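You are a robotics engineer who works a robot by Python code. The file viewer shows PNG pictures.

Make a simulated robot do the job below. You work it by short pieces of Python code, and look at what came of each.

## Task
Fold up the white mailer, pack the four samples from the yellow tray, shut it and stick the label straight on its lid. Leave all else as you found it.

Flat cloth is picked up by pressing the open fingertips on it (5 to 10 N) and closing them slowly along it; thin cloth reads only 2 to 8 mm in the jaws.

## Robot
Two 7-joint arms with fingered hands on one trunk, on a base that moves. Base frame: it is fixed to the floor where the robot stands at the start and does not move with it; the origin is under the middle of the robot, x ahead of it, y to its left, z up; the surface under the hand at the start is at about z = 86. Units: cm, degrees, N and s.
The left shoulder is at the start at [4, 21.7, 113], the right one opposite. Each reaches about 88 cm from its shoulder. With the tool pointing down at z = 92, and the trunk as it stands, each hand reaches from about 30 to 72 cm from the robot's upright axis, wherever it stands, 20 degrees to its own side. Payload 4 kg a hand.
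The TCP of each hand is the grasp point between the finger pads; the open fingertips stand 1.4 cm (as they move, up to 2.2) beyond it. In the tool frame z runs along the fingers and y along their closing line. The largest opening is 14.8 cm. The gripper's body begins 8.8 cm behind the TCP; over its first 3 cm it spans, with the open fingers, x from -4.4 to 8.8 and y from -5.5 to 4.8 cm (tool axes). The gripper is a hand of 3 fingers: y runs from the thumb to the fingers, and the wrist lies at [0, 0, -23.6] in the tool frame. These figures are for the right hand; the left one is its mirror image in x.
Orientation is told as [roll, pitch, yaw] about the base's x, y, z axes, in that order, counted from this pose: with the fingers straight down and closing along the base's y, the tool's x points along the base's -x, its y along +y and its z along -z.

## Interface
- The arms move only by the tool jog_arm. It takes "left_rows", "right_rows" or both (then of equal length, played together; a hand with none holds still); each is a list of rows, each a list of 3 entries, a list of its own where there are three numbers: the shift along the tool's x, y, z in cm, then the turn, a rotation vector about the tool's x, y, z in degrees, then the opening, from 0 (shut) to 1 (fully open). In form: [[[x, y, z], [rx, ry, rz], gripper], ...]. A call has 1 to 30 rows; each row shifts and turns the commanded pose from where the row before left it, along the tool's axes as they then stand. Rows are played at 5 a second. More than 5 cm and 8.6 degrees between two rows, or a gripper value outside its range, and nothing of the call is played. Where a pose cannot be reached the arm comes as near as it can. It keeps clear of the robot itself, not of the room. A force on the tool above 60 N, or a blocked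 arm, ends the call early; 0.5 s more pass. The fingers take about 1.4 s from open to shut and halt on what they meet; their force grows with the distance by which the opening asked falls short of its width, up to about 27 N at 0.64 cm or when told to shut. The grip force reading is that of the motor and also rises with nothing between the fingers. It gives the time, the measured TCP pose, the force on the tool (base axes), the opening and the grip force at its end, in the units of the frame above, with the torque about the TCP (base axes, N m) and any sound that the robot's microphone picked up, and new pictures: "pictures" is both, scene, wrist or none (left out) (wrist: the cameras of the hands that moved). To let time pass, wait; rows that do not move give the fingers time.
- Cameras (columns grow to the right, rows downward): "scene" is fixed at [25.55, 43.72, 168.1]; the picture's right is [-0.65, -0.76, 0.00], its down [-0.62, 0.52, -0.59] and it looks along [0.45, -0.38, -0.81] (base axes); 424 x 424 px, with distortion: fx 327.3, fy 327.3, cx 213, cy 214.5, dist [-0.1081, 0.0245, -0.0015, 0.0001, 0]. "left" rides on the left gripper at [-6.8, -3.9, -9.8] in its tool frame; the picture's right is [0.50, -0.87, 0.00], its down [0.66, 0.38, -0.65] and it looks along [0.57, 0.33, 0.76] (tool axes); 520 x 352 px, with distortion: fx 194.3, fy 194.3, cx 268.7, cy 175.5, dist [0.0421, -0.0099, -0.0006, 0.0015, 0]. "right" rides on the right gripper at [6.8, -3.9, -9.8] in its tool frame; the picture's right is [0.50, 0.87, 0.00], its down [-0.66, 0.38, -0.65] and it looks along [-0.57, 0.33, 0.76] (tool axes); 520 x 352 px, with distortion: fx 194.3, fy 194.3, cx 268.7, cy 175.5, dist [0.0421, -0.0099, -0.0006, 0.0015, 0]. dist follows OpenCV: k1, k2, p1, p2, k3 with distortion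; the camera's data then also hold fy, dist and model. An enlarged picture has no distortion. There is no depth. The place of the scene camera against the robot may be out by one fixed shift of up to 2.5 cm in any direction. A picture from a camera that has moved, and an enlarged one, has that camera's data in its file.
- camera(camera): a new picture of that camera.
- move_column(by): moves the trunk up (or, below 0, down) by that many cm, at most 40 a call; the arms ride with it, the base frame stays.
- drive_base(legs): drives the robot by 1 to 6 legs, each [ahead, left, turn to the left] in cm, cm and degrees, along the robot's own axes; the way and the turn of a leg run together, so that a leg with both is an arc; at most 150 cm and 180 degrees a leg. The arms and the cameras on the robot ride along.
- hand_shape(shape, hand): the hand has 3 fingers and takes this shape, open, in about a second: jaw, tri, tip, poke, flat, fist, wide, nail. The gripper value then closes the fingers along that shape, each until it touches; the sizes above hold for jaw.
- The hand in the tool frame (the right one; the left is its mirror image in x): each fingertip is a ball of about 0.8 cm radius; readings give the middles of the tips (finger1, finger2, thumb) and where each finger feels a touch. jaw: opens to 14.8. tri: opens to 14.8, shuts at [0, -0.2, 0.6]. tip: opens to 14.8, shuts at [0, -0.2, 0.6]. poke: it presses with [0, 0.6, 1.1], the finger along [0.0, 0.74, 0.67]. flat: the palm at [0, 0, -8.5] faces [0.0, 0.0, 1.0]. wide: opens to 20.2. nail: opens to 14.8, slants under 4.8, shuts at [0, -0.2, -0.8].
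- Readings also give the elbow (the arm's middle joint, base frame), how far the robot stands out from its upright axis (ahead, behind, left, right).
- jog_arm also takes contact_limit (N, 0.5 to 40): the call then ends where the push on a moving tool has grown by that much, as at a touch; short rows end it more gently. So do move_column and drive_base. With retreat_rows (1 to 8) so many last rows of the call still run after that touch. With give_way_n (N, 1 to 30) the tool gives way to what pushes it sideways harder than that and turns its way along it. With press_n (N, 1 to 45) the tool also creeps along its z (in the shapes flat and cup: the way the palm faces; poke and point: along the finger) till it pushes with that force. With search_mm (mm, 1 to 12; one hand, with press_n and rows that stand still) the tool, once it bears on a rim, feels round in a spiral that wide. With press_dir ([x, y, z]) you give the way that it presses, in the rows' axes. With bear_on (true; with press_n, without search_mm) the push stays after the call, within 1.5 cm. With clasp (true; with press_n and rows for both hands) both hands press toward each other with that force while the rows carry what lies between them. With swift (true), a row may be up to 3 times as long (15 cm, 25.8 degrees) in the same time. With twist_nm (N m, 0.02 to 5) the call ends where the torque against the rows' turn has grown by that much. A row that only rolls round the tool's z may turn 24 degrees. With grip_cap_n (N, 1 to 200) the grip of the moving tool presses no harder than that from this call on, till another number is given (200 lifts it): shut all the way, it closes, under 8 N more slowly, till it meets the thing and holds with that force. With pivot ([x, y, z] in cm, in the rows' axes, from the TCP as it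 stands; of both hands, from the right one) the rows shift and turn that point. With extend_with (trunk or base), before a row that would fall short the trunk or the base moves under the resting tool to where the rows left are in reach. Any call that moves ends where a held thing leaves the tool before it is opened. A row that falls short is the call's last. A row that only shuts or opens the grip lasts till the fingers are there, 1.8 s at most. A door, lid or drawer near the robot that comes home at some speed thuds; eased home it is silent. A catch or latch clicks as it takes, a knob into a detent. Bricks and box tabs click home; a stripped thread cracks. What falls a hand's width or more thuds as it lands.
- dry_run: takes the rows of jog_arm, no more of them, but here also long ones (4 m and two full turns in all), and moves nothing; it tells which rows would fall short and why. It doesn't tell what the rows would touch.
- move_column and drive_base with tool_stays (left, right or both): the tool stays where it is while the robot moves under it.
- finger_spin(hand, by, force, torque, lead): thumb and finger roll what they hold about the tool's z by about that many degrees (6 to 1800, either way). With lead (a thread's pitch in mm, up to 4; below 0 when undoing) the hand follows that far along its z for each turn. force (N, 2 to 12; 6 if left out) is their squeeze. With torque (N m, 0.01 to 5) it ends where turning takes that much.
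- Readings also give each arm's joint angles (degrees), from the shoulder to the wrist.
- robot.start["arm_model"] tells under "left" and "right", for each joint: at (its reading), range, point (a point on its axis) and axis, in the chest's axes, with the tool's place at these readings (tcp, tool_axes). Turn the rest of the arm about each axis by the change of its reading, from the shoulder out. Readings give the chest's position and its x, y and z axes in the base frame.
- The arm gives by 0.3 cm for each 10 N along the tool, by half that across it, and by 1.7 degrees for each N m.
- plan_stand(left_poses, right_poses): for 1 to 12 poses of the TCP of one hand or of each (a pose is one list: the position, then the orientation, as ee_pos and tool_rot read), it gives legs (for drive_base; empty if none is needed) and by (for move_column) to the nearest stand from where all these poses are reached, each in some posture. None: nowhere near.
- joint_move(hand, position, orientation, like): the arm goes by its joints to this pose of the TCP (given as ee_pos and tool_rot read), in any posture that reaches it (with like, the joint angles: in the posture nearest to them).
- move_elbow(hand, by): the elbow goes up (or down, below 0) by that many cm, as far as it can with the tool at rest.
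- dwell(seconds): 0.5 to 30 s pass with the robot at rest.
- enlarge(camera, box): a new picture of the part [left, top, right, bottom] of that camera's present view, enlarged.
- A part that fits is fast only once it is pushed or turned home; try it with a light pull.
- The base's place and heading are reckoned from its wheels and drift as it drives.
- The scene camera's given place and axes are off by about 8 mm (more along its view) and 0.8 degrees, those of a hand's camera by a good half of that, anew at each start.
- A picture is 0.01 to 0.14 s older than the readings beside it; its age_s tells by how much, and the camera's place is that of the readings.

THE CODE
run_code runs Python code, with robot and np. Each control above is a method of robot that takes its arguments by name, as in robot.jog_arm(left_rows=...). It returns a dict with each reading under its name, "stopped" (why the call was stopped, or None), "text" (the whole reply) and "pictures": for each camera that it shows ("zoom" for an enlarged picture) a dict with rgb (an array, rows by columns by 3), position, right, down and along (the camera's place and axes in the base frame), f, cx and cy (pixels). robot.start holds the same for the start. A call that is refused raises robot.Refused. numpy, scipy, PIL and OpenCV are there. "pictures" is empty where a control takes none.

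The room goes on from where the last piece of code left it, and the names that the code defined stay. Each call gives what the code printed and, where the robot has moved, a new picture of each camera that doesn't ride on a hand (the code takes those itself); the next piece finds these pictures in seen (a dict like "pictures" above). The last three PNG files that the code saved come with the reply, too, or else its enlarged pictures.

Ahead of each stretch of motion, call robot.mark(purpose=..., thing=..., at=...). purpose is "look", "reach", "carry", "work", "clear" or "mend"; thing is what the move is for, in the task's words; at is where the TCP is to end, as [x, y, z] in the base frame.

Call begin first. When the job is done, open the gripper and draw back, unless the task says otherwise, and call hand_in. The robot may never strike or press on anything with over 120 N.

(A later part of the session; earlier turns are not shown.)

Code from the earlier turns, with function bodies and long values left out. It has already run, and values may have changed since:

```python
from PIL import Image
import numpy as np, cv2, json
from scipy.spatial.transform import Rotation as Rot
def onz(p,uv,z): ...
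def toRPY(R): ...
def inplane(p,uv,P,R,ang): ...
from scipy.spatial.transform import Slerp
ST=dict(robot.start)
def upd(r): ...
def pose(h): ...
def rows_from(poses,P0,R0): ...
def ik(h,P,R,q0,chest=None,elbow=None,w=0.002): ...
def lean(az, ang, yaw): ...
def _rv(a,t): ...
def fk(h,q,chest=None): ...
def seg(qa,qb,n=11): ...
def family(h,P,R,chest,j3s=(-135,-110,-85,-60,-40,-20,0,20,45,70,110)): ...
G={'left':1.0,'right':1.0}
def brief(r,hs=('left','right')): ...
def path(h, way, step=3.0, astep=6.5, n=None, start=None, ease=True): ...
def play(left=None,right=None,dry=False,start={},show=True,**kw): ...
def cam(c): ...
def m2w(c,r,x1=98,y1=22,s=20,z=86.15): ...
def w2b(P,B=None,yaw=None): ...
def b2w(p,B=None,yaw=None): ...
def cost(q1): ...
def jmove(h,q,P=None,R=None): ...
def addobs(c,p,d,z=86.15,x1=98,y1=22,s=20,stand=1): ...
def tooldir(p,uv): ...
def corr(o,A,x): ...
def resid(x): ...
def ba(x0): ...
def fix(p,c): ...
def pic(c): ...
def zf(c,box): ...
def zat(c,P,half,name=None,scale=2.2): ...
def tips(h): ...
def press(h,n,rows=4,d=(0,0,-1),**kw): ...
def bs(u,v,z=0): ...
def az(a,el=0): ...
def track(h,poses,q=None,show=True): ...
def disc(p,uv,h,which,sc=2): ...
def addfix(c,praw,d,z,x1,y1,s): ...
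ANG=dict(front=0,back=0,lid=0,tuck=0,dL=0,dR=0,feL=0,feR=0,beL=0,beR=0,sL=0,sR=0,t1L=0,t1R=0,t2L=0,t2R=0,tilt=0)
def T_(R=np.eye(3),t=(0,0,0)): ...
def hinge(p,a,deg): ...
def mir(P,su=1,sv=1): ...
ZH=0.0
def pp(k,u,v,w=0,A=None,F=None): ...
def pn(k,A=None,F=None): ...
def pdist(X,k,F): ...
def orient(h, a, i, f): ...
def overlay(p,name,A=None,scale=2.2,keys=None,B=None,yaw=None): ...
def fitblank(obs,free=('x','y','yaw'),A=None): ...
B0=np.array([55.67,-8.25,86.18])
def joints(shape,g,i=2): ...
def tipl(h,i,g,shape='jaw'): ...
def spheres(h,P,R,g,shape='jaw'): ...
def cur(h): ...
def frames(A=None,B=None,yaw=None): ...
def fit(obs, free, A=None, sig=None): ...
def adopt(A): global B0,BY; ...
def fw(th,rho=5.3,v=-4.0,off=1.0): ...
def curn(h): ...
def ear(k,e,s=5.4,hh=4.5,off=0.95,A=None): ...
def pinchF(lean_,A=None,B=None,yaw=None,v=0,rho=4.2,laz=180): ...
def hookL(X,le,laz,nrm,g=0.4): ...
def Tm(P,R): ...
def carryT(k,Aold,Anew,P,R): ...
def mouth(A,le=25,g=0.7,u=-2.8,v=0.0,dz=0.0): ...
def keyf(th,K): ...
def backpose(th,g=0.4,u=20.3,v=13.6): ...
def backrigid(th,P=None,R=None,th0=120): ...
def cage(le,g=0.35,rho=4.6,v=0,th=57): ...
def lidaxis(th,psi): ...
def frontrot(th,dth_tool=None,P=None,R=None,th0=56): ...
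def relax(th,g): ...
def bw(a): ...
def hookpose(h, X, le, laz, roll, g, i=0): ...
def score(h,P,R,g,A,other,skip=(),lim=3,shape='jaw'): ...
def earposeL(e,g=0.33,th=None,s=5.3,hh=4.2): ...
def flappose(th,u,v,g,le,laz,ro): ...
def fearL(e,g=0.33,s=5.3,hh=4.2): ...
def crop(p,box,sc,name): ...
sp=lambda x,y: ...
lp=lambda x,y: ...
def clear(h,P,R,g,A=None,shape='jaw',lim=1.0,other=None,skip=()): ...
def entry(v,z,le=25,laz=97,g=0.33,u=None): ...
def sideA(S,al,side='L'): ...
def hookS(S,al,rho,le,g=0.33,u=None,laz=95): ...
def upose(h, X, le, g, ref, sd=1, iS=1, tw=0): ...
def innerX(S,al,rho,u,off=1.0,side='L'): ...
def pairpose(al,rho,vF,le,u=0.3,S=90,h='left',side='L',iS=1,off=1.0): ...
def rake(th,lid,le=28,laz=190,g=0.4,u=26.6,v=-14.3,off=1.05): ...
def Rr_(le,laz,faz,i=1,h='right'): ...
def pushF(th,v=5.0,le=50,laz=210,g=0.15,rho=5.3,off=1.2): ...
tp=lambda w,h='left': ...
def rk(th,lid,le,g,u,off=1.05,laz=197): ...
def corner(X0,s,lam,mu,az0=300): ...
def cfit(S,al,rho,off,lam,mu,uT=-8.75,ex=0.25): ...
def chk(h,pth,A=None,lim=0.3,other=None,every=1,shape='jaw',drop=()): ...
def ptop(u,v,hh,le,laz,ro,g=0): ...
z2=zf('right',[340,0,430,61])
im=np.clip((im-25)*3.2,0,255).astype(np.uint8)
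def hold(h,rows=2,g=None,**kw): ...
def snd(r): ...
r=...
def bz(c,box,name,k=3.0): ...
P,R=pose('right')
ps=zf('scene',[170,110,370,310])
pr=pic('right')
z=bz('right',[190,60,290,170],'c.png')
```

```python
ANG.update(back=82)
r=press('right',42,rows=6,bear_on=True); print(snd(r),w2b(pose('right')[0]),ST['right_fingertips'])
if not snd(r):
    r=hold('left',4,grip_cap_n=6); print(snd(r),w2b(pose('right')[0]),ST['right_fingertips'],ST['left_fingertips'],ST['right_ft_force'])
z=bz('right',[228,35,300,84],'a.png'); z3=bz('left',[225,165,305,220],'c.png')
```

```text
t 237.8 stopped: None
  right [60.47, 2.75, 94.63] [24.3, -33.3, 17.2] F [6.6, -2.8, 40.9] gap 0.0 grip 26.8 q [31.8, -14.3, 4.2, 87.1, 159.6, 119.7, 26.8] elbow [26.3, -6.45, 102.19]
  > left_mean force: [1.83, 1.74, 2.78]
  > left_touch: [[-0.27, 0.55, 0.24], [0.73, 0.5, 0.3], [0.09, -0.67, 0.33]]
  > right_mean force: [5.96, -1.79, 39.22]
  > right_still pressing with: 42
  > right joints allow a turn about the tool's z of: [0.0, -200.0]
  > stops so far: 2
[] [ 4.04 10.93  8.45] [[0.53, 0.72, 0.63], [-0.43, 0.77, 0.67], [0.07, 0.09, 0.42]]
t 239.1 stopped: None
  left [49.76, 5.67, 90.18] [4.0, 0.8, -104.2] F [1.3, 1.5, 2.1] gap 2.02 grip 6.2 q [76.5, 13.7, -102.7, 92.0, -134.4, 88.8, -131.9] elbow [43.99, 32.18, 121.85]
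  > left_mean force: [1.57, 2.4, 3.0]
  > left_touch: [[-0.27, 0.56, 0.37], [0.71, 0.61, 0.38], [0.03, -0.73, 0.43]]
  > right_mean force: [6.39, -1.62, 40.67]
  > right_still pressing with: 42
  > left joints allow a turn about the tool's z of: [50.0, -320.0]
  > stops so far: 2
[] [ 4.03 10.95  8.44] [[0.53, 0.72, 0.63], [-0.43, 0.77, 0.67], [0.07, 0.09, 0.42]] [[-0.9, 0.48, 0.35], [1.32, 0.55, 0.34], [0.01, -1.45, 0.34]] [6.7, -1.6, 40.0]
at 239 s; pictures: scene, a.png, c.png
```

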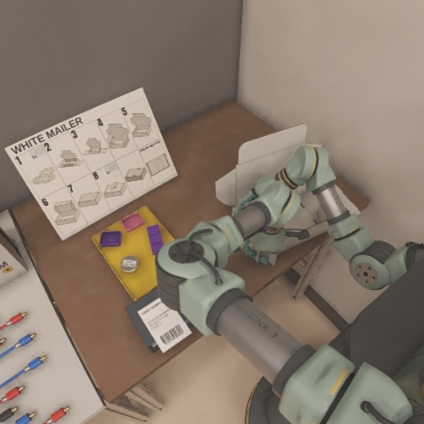

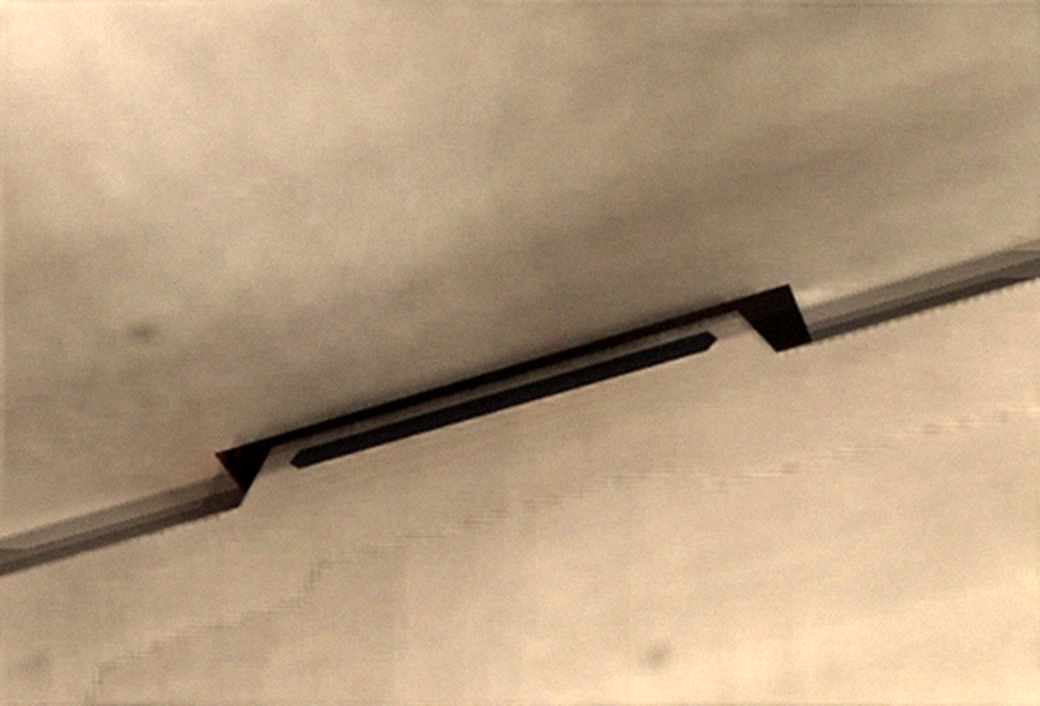

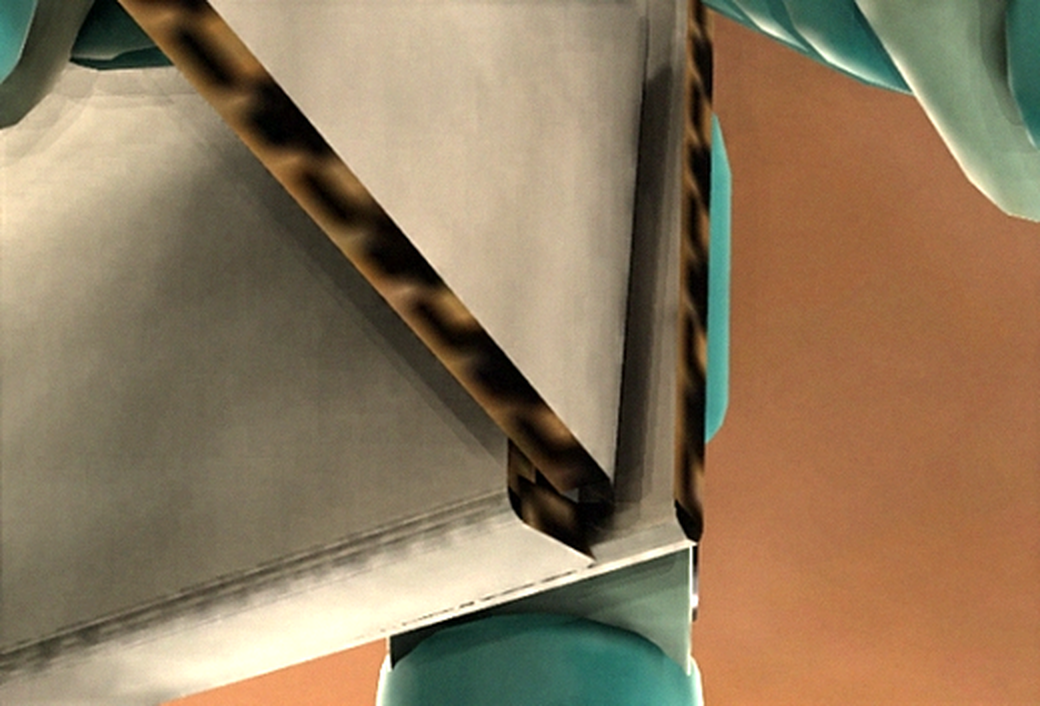

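```python
def ob(p,px,s,hh=0): return w2b(onz(p,((px[0]+.5)/s-.5,(px[1]+.5)/s-.5),B0[2]+hh)).round(2)
s=1040/z['rgb'].shape[1]
for n,px in dict(nearL=(216,453),nearR=(790,285),sideL=(243,492),sideR=(812,342),tipL=(268,447),tipR=(740,311),rootL=(238,507),rootR=(778,350),barL=(291,462),barR=(718,341),edge=(0,575),edge2=(1040,278),sh1=(0,533),sh2=(812,305)).items(): print(n,ob(z,px,s))
print(w2b(z['position']))
z4=bz('right',[262,48,282,62],'a.png'); z5=bz('right',[238,58,258,72],'b.png')
pl=pic('left'); overlay(pl,'c.png',scale=2.2)
```

```text
nearL [ 5.46 10.99  0.  ]
nearR [ 2.26 11.03  0.  ]
sideL [ 5.47 11.31  0.  ]
sideR [ 2.27 11.44  0.  ]
tipL [ 5.19 11.05  0.  ]
tipR [ 2.55 11.1   0.  ]
rootL [ 5.55 11.4   0.  ]
rootR [ 2.45 11.42  0.  ]
barL [ 5.12 11.2   0.  ]
barR [ 2.71 11.25  0.  ]
edge [ 7.07 11.39  0.  ]
edge2 [ 1.09 11.46  0.  ]
sh1 [ 6.87 11.09  0.  ]
sh2 [ 2.2 11.2  0. ]
[-1.12 -1.08 10.84]
at 239 s; pictures: a.png, b.png, c.png
```

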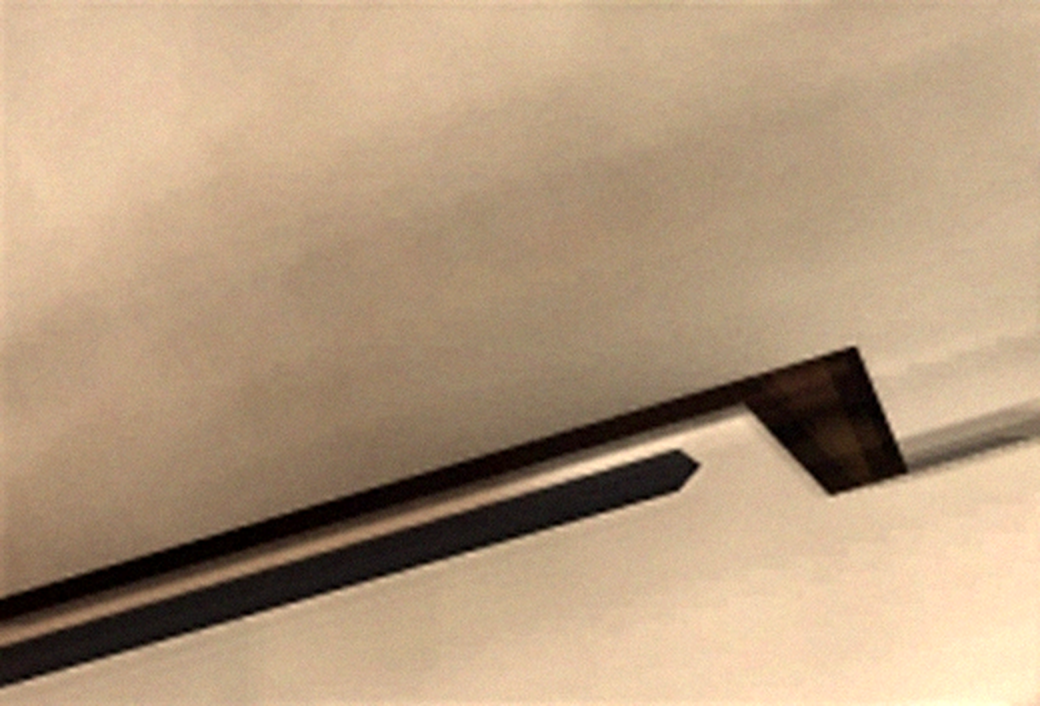

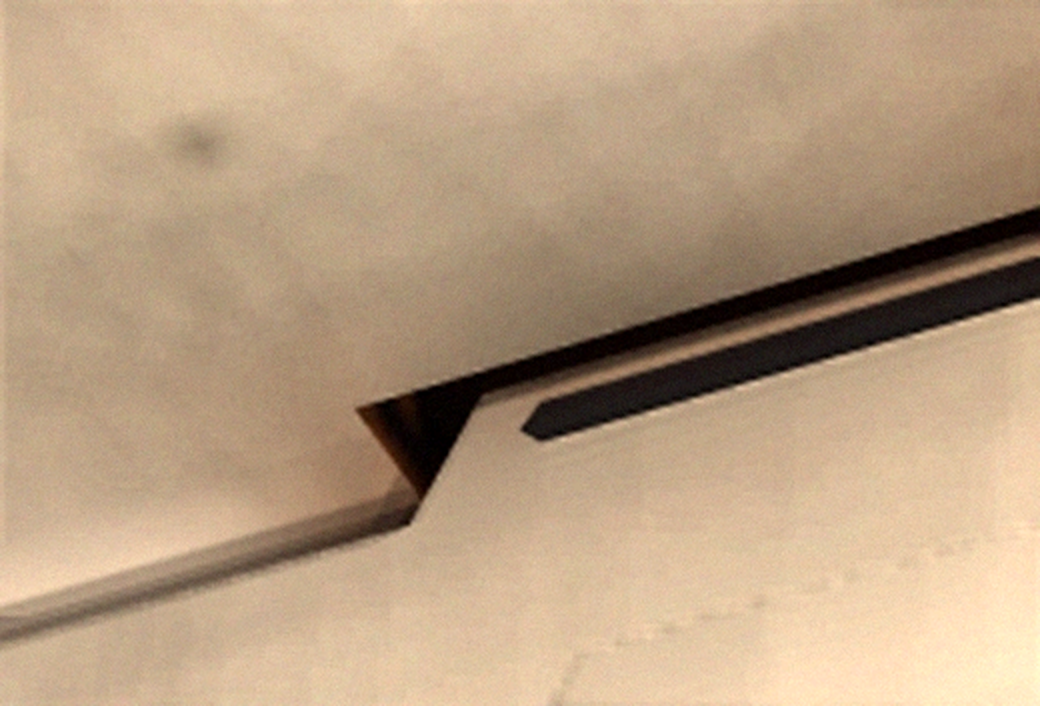

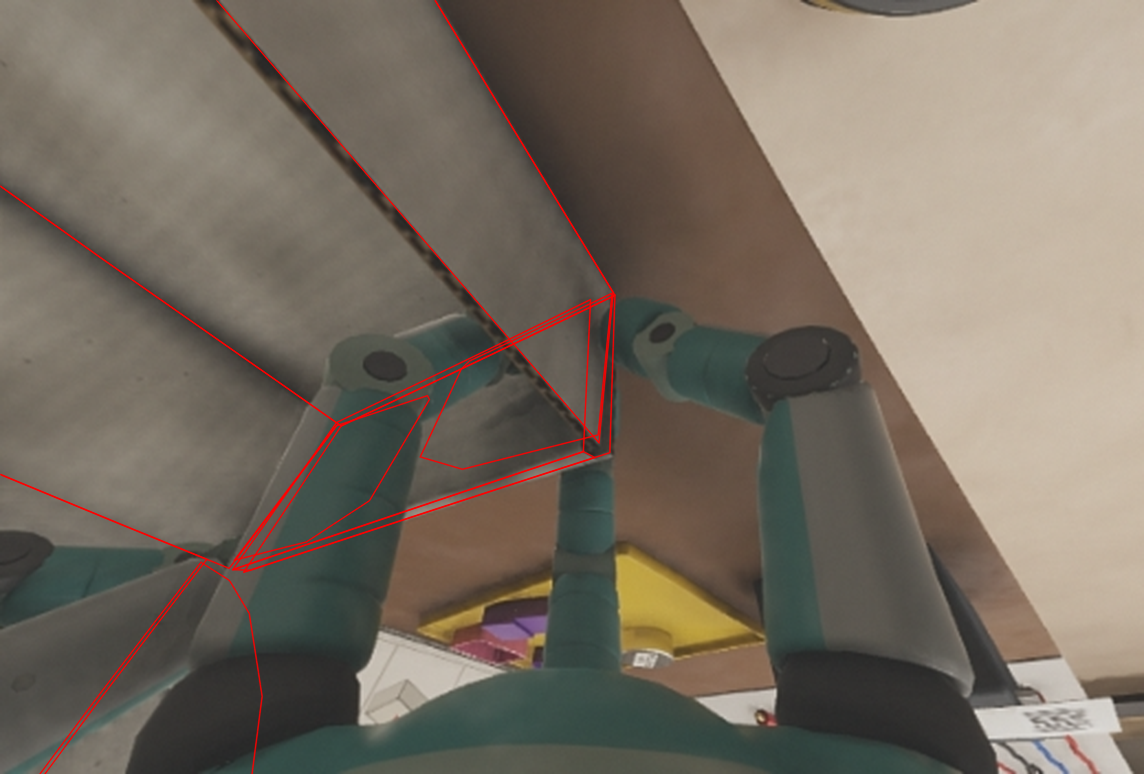

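```python
P,R=pose('left')
d=R.T@bw([0,0.35,-0.35])/3
r=upd(robot.jog_arm(left_rows=[[[0,0,0],[0,0,0],0]]*2+[[d.round(3).tolist(),[0,0,0],0]]*3+[[[0,0,0],[0,0,0],0]]*2,grip_cap_n=200)); brief(r); print(snd(r),ST['left_fingertips'],w2b(pose('right')[0]))
z=bz('right',[228,35,300,84],'a.png'); z3=bz('left',[225,165,305,220],'c.png')
```

```text
t 240.7 stopped: None
  left [49.74, 5.62, 90.02] [3.9, 0.6, -104.2] F [-0.8, -2.2, 5.0] gap 2.05 grip 27.0 q [76.4, 14.0, -102.8, 92.2, -134.5, 88.3, -131.9] elbow [43.79, 32.6, 121.36]
  right [60.46, 2.77, 94.62] [24.5, -33.4, 17.2] F [7.5, -0.6, 39.5] gap 0.0 grip 26.9 q [31.8, -14.4, 4.2, 86.9, 159.6, 119.6, 26.8] elbow [26.26, -6.56, 102.2]
  > left_mean force: [-0.99, -2.33, 4.7]
  > left_touch: [[-0.31, 0.45, 0.42], [0.65, 0.51, 0.4], [0.03, -0.6, 0.2]]
  > right_mean force: [7.86, -0.37, 40.19]
  > right_still pressing with: 42
  > left joints allow a turn about the tool's z of: [50.0, -320.0]
  > stops so far: 2
[] [[-0.78, 0.35, 0.22], [1.12, 0.43, 0.3], [-0.01, -1.08, 0.27]] [ 4.03 10.95  8.44]
at 241 s; pictures: scene, a.png, c.png
```

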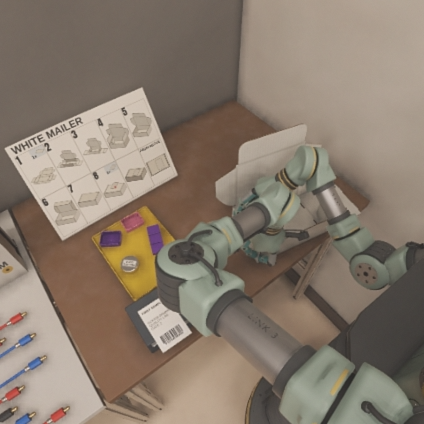

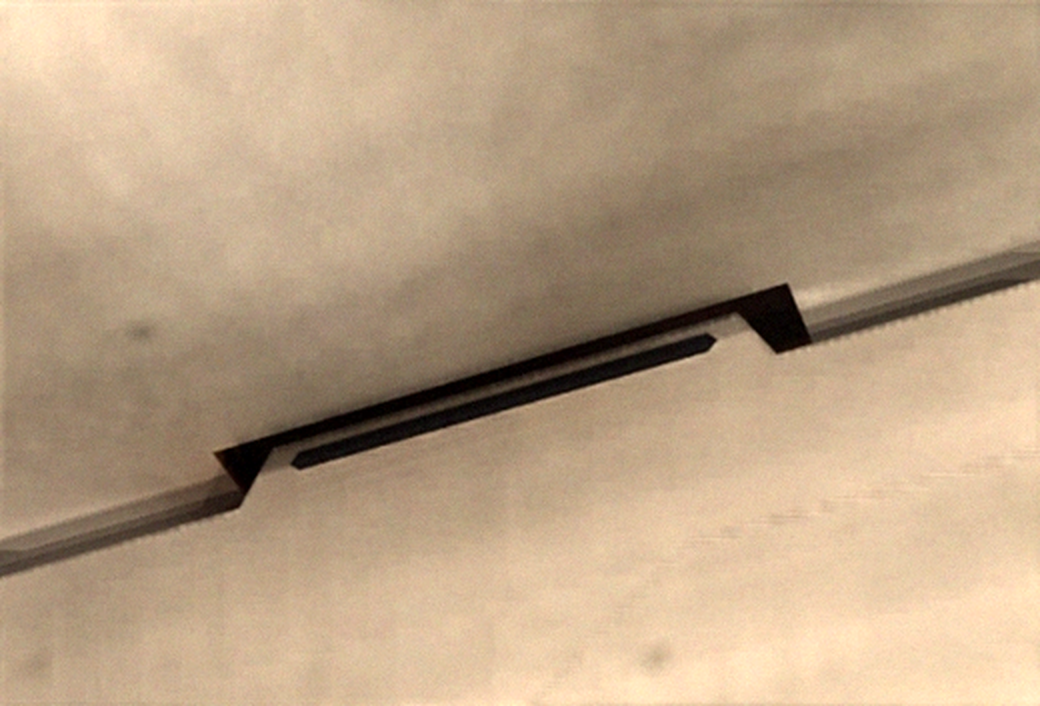

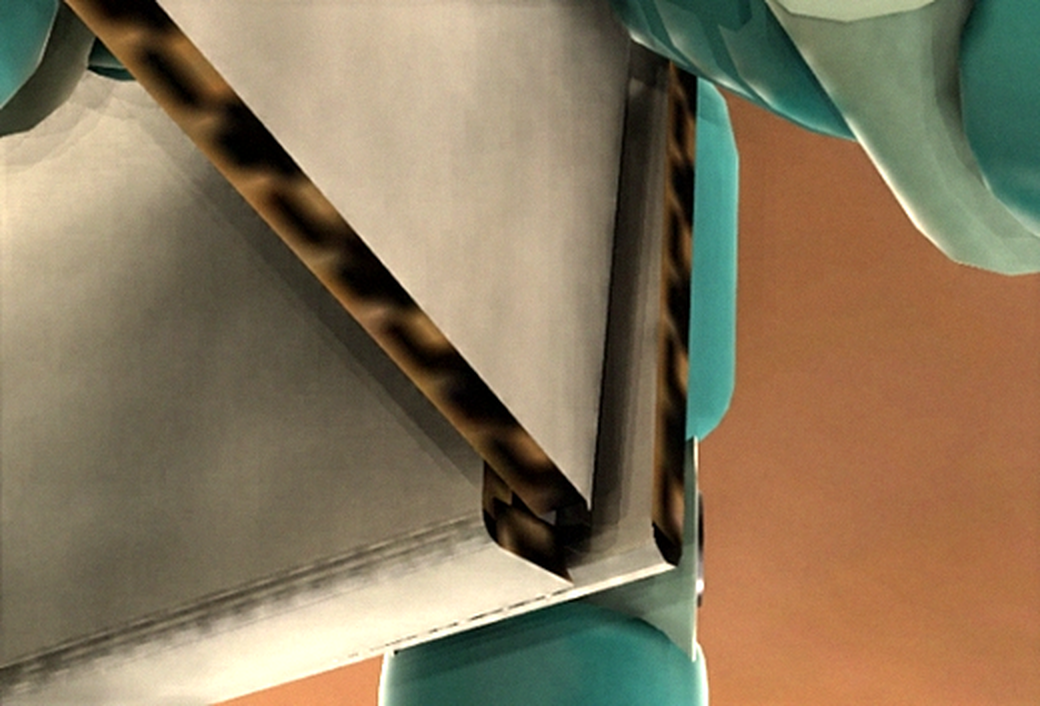

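```python
ANG.update(back=82,lid=5,t1L=68,t2L=112)
OL=curn('left'); P,R=pose('right'); q0=np.array(ST['right_joint angles'])
for nm,X in(('tuck-2',pp('tuck',35.2,-2,-1.5)),('tuck-6',pp('tuck',35.2,-6,-1.5)),('flap',pp('dR',26.6,-13.2,-1.5))):
  for le,laz in((25,200),(35,215),(45,215),(35,240),(55,205)):
    for faz in(0,30):
      a=bw(az(laz,90-le)); Rr=orient('right',a,1,bw(az(faz))); Pp=X-Rr@tipl('right',1,0.25)
      q,e=ik('right',Pp,Rr,q0,w=0.004); c=clear('right',Pp,Rr,0.25,lim=0.3,other=OL)
      print(nm,le,laz,faz,c,q.round(0),round(e,2),fk('right',q)[2][3].round(0),round(np.degrees(Rot.from_matrix(R.T@Rr).magnitude())))
```

```text
tuck-2 25 200 0 {} [ 58.  11. -25.  95. 136. 164.  89.] 0.01 [ 35. -22. 114.] 70
tuck-2 25 200 30 {'f2-tuck': -0.2, 'tip2-tuck': -0.5} [ 58.  12. -25.  95. 139. 162.  58.] 0.01 [ 35. -23. 114.] 43
tuck-2 35 215 0 {} [ 48.  -2.  -2. 102. 123. 162.  76.] 0.01 [ 33. -15. 109.] 70
tuck-2 35 215 30 {'f2-tuck': -0.4, 'tip2-tuck': -0.7} [ 48.   5.  -6. 102. 138. 154.  54.] 0.01 [ 33. -19. 109.] 39
tuck-2 45 215 0 {} [ 44. -17.  16. 109. 122. 146.  72.] 0.0 [ 31.  -6. 108.] 73
tuck-2 45 215 30 {'f2-tuck': -0.7, 'tip2-tuck': -0.8} [ 42.  -5.   6. 108. 138. 142.  50.] 0.0 [ 31. -13. 106.] 40
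tuck-2 35 240 0 {} [ 52.   4.  -0.  93. 140. 164.  81.] 0.01 [ 34. -19. 111.] 72
tuck-2 35 240 30 {'f2-tuck': -0.0, 'tip2-tuck': -0.3} [ 52.   7.  -2.  92. 149. 158.  58.] 0.0 [ 34. -20. 111.] 42
tuck-2 55 205 0 {'tip0-tuck': 0.2, 'f1-tuck': 0.3, 'tip2-tuck': 0.1} [ 37. -23.  16. 116. 135. 121.  86.] 0.01 [ 28.  -2. 105.] 77
tuck-2 55 205 30 {'f1-tuck': 0.1, 'f2-tuck': -0.8, 'tip2-tuck': -0.1} [ 36. -15.  12. 115. 141. 121.  44.] 0.0 [ 28.  -7. 104.] 42
tuck-6 25 200 0 {} [ 57.  16. -24.  98. 140. 164.  88.] 0.01 [ 34. -25. 114.] 70
tuck-6 25 200 30 {'f2-tuck': -0.0, 'tip2-tuck': -0.5} [ 57.  17. -23.  97. 143. 162.  56.] 0.01 [ 34. -26. 114.] 43
tuck-6 35 215 0 {} [ 48.   5.  -2. 104. 129. 163.  76.] 0.01 [ 33. -19. 109.] 70
tuck-6 35 215 30 {'f2-tuck': -0.4, 'tip2-tuck': -0.7} [ 48.  10.  -5. 103. 143. 155.  53.] 0.0 [ 32. -22. 109.] 39
tuck-6 45 215 0 {} [ 44.  -9.  15. 110. 126. 152.  71.] 0.01 [ 31. -11. 107.] 73
tuck-6 45 215 30 {'f2-tuck': -0.7, 'tip2-tuck': -0.8} [ 42.   0.   8. 109. 143. 144.  49.] 0.0 [ 30. -16. 106.] 40
tuck-6 35 240 0 {} [ 52.  10.   0.  94. 146. 164.  81.] 0.01 [ 33. -22. 111.] 72
tuck-6 35 240 30 {'f2-tuck': -0.0, 'tip2-tuck': -0.3} [ 51.  12.  -0.  93. 153. 159.  56.] 0.0 [ 33. -24. 111.] 42
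tuck-6 55 205 0 {'tip0-tuck': 0.2, 'f1-tuck': 0.3, 'tip2-tuck': 0.1} [ 39. -23.  24. 117. 133. 126.  75.] 0.0 [ 29.  -3. 106.] 77
tuck-6 55 205 30 {'f1-tuck': 0.1, 'f2-tuck': -0.5, 'tip2-tuck': -0.1} [ 36. -10.  15. 116. 145. 125.  42.] 0.0 [ 28. -10. 103.] 42
flap 25 200 0 {} [ 41.   9.  -1. 101. 126. 159.  67.] 0.01 [ 29. -21. 106.] 70
flap 25 200 30 {'tip2-dR': -0.5} [ 41.  15.  -5. 100. 140. 151.  46.] 0.0 [ 28. -25. 106.] 43
flap 35 215 0 {} [ 38.   0.  16. 104. 132. 150.  65.] 0.0 [ 28. -17. 104.] 70
flap 35 215 30 {'f2-dR': 0.0, 'tip2-dR': -0.7} [ 36.   8.  11. 103. 147. 143.  44.] 0.0 [ 27. -21. 104.] 39
flap 45 215 0 {} [ 36.  -9.  29. 108. 138. 139.  65.] 0.0 [ 28. -11. 103.] 73
flap 45 215 30 {'f2-dR': -0.4, 'tip2-dR': -0.8} [ 33.   0.  22. 107. 153. 132.  42.] 0.0 [ 26. -17. 102.] 40
flap 35 240 0 {} [ 42.   9.  14.  92. 144. 158.  68.] 0.0 [ 29. -22. 106.] 72
flap 35 240 30 {'f2-dR': 0.0, 'tip2-dR': -0.3, 'wrist-wall': -0.2} [ 41.  13.  11.  91. 156. 150.  47.] 0.0 [ 29. -24. 106.] 42
flap 55 205 0 {'tip0-lid': 0.2, 'f1-dR': 0.3, 'tip2-dR': 0.1} [ 34. -21.  39. 114. 148. 118.  67.] 0.0 [ 26.  -4. 103.] 77
flap 55 205 30 {'f1-dR': -0.1, 'f2-dR': -0.1, 'tip2-dR': -0.1} [ 28.  -8.  28. 112. 160. 113.  36.] 0.0 [ 24. -11. 100.] 42
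at 241 s; pictures: none, as the robot has not moved
```

```python
def tuckhook(A,up=0,w=-1.0,g=0.3,v=-3,le=32,laz=220,faz=14):
    a=bw(az(laz,90-le)); Rr=orient('right',a,1,bw(az(faz))); X=pp('tuck',35.1+up,v,w,A); return X-Rr@tipl('right',1,g),Rr,g
A0=dict(back=82,lid=5); A1=dict(back=92,lid=8)
wb=tuckhook(A0,3.0,-1.9); wa=tuckhook(A0,3.0,1.8); wc=tuckhook(A0,0,-1.6); wd=tuckhook(A1,0,-0.8)
sl=Slerp([0,1],Rot.from_matrix([R,wa[1]]))
W=[(P+bw([-0.1,-0.8,2.2]),R,0),(b2w([2.2,4,17.5]),sl(0.25).as_matrix(),0.1),(b2w([2.6,-2,27.0]),sl(0.8).as_matrix(),0.25),wa,wb,wc]
cmd=(P+[0,0,-1.0],R,0)
p1=path('right',W,step=3.0,astep=7); p2=path('right',[wd],step=1.3,start=wc)
print(len(p1),len(p2)); chk('right',p1,other=OL,lim=0.3); print('end',clear('right',*wd,A=A1,other=OL,lim=0.3),'left',clear('left',*pose('left'),0.1,A=A1,lim=1.5))
track('right',p1+p2); rr=play(right=p1+p2,dry=True)
```

```text
16 8
end {'f1-tuck': 0.2, 'tip1-tuck': -0.3} left {'f0-front': 0.9, 'tip0-front': 0.5, 'tip1-front': 0.8, 'f2-front': 0.8, 'tip2-front': -0.1, 'tip0-feL': 0.8, 'f1-feL': 0.6, 'tip1-feL': -0.1, 'f2-feL': 1.1, 'tip2-feL': 0.2, 'tip0-sL': 1.0, 'f1-sL': 0.4, 'tip1-sL': -0.3, 'f2-sL': 1.0, 'tip2-sL': 0.2, 'f0-iL': 1.1, 'tip0-iL': 0.3, 'f1-iL': 1.2, 'tip1-iL': 0.4, 'f2-iL': 1.5, 'tip2-iL': 0.6}
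    [ 33. -13.   4.  87. 160. 122.  27.] 0.0 [ 27.  -7. 103.]
    [ 35.  -3.  -1. 106. 152. 145.  39.] 0.0 [ 27. -13. 103.]
    [ 54.  16. -17. 108. 149. 164.  83.] 0.0 [ 33. -25. 112.]
    [ 50.  11. -13. 103. 148. 156.  81.] 0.0 [ 33. -23. 110.]
    [ 48.  17. -18. 116. 149. 164.  87.] 0.0 [ 31. -26. 109.]
every row is in reach
right fingertips at the last pose, as now bent (base frame): [[55.2, -9.2, 109.9], [56.0, -9.8, 110.0], [55.1, -10.1, 110.0]]
at 241 s; pictures: scene
```

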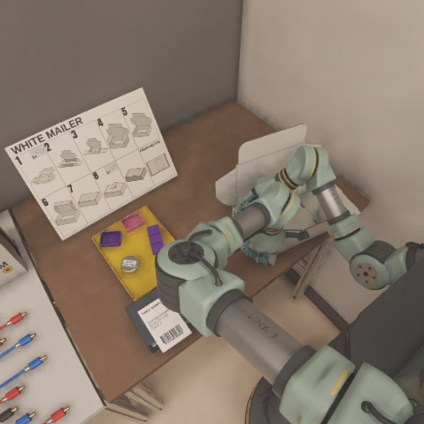

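```python
robot.mark(purpose='mend',thing='white mailer: stand the back wall upright by its lid',at=wd[0].round(1).tolist())
p1=path('right',W[:4],step=3.0,astep=7,start=(P+[0,0,-1.6],R,0))
r=play(right=p1,start={'right':(P+[0,0,-1.6],R)}); print((pose('right')[0]-wa[0]).round(2))
z3=bz('left',[225,165,305,220],'c.png')
ps=zf('scene',[170,80,370,280]); overlay(ps,'a.png',scale=2.2)
```

```text
t 244.7 stopped: None
  right [58.23, -11.06, 114.83] [26.7, -14.1, -37.5] F [0.2, -0.1, 0.1] gap 4.5 grip 0.1 q [55.1, 16.5, -20.2, 107.7, 149.5, 165.6, 84.9] elbow [33.7, -25.45, 113.01]
  > left_touch: [[-0.25, 0.39, 0.56], [0.64, 0.51, 0.26], [-0.03, -0.7, 0.19]]
  > right joints allow a turn about the tool's z of: [80.0, -270.0]
  > stops so far: 2
[ 0.13  0.42 -0.45]
at 245 s; pictures: scene, c.png, a.png
```

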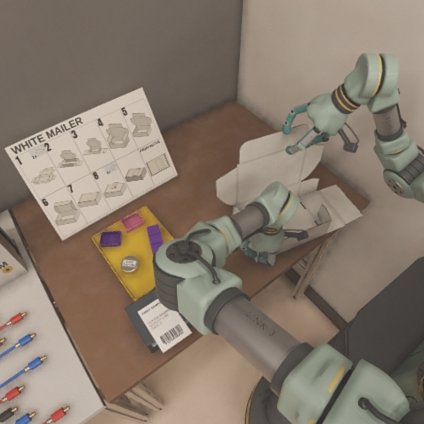

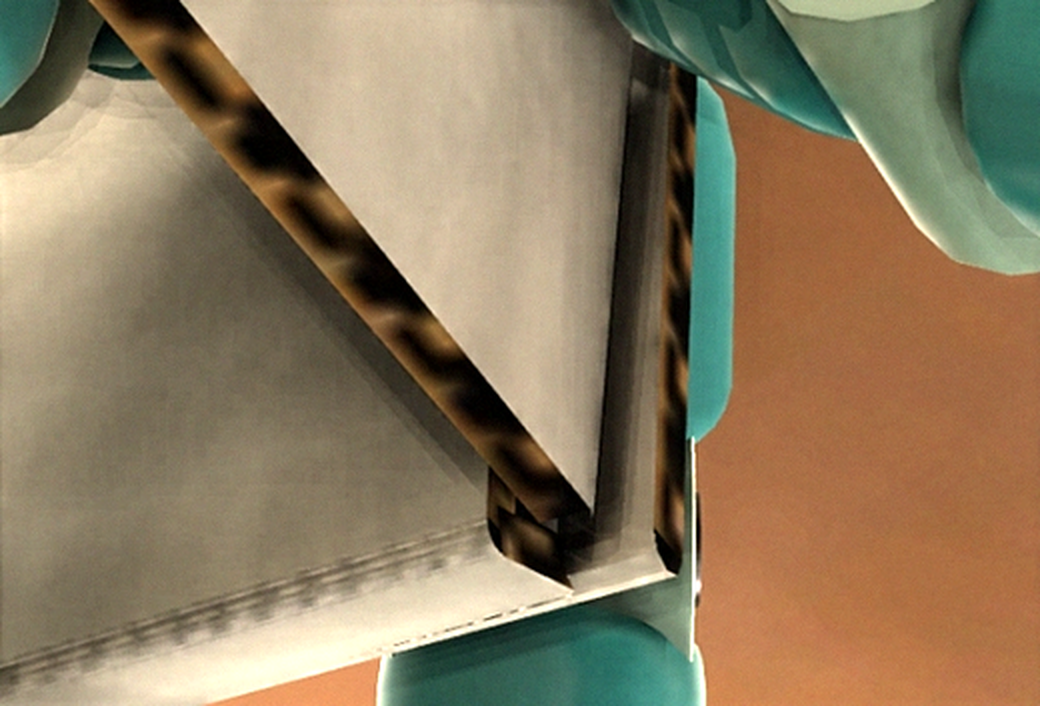

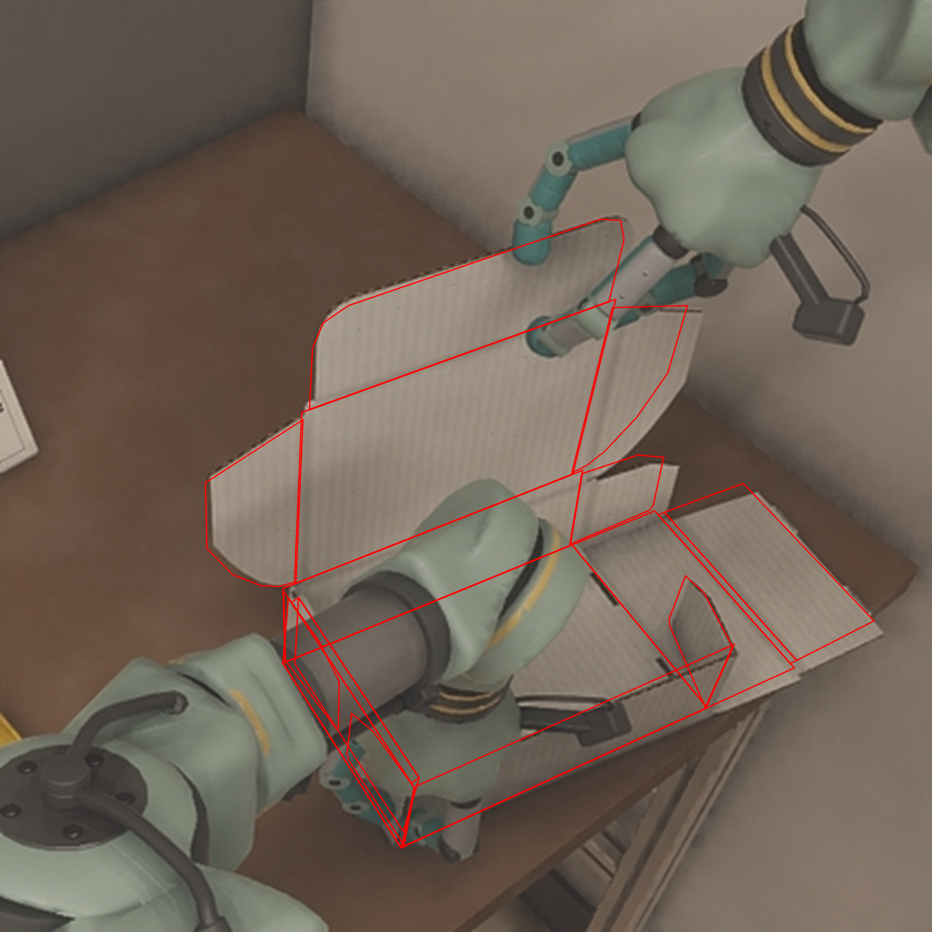

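```python
p2=path('right',[wb,wc,wd],step=1.6,astep=5); print(len(p2))
pl_=[(*pose('left'),0.0)]
r=play(right=p2,left=pl_,grip_cap_n=8); print(snd(r))
ps=zf('scene',[170,80,370,280]); overlay(ps,'a.png',A=A1,scale=2.2)
pr=pic('right'); overlay(pr,'b.png',A=A1,scale=2.2)
pl=pic('left'); overlay(pl,'c.png',A=A1,scale=2.2)
```

```text
11
t 248.3 stopped: None
  left [49.87, 5.84, 90.0] [3.9, 0.7, -104.2] F [-1.6, -0.1, 7.1] gap 2.14 grip 8.2 q [76.6, 14.2, -102.8, 93.0, -134.7, 88.6, -131.5] elbow [44.04, 32.53, 121.69]
  right [55.11, -10.56, 112.23] [28.2, -15.6, -38.1] F [0.1, -0.2, -0.6] gap 4.42 grip 0.0 q [48.2, 17.6, -19.5, 117.5, 148.1, 165.6, 87.2] elbow [31.35, -26.15, 109.52]
  > left_touch: [[-0.41, 0.51, 0.26], [0.54, 0.56, 0.18], [0.01, -0.65, 0.41]]
  > right_touch: [-, [-1.97, 1.36, 0.33], -]
  > left joints allow a turn about the tool's z of: [50.0, -320.0]
  > right joints allow a turn about the tool's z of: [80.0, -270.0]
  > stops so far: 2
[]
at 248 s; pictures: scene, a.png, b.png, c.png
```

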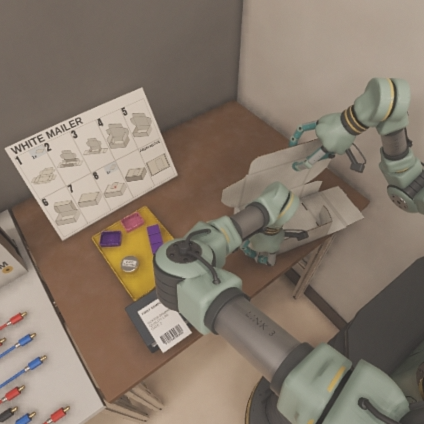

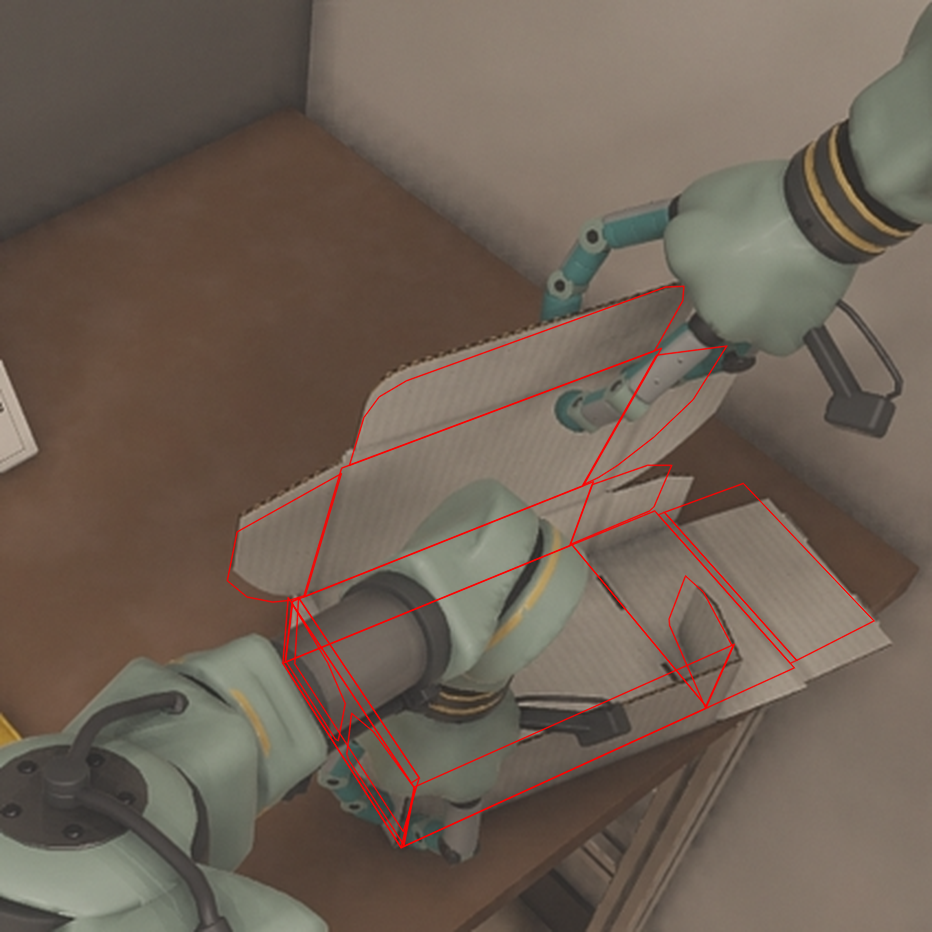

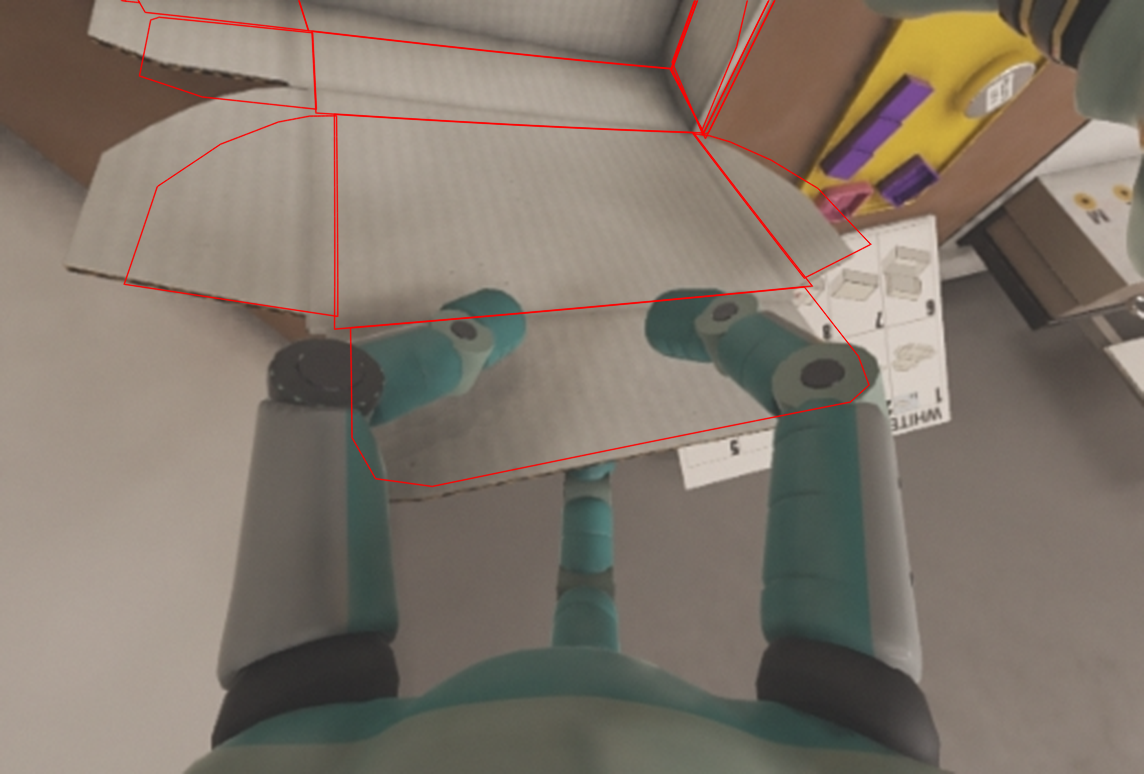

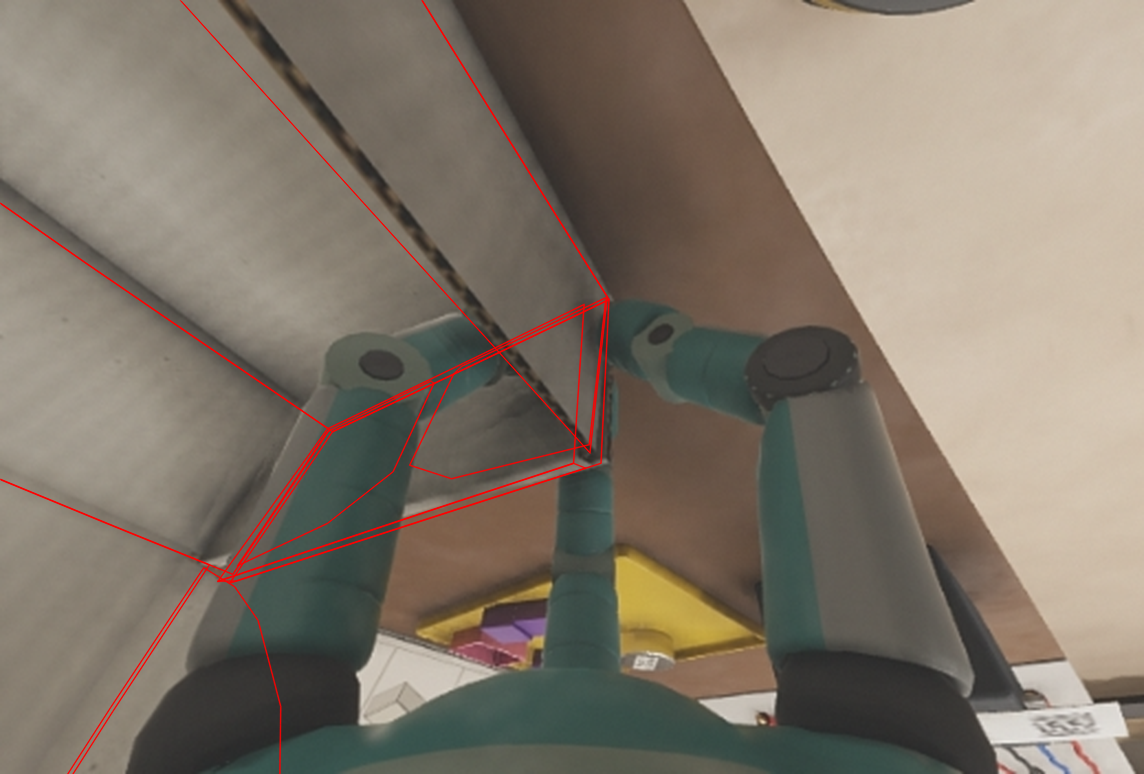

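```python
obs=[(ps,2.2,'iR',(7.1,-26.65),(768,498)),(ps,2.2,'iR',(-7.1,-26.65),(891,645)),(ps,2.2,'sR',(-7.8,-19.1),(805,686)),(ps,2.2,'base',(-7.8,-11.8),(716,719)),(ps,2.2,'base',(-7.8,11.8),(402,845)),
(ps,2.2,'beR',(13.03,-18.82),(692,477)),(ps,2.2,'dL',(27.02,16.95),(239,517)),(ps,2.2,'front',(-14.8,-11.67),(741,659)),(ps,2.2,'tuck',((36.4,-8),(36.4,8)),(520,331)),
(pr,2.2,'beR',(13.03,-18.82),(89,37)),(pr,2.2,'dR',(27.02,-16.95),(66,267)),(pr,2.2,'dL',(27.02,16.95),(852,255)),(pr,2.2,'tuck',((36.4,-8),(36.4,8)),(700,443)),(pr,2.2,'back',((14.9,-10),(14.9,10)),(400,99))]
A=fit(obs,['dx','dy','dyaw','back','lid','front'],A1)
overlay(pr,'a.png',A=A,scale=2.2); z=bz('right',[280,0,370,70],'b.png'); z=bz('left',[60,200,150,275],'c.png')
```

```text
{'dx': (-0.59, 0.1), 'dy': (-0.17, 0.0), 'dyaw': (-3.14, 0.1), 'back': (92.52, 0.8), 'lid': (4.96, 1.0), 'front': (92.6, 1.0)} max err 0.21
at 248 s; pictures: a.png, b.png, c.png
```

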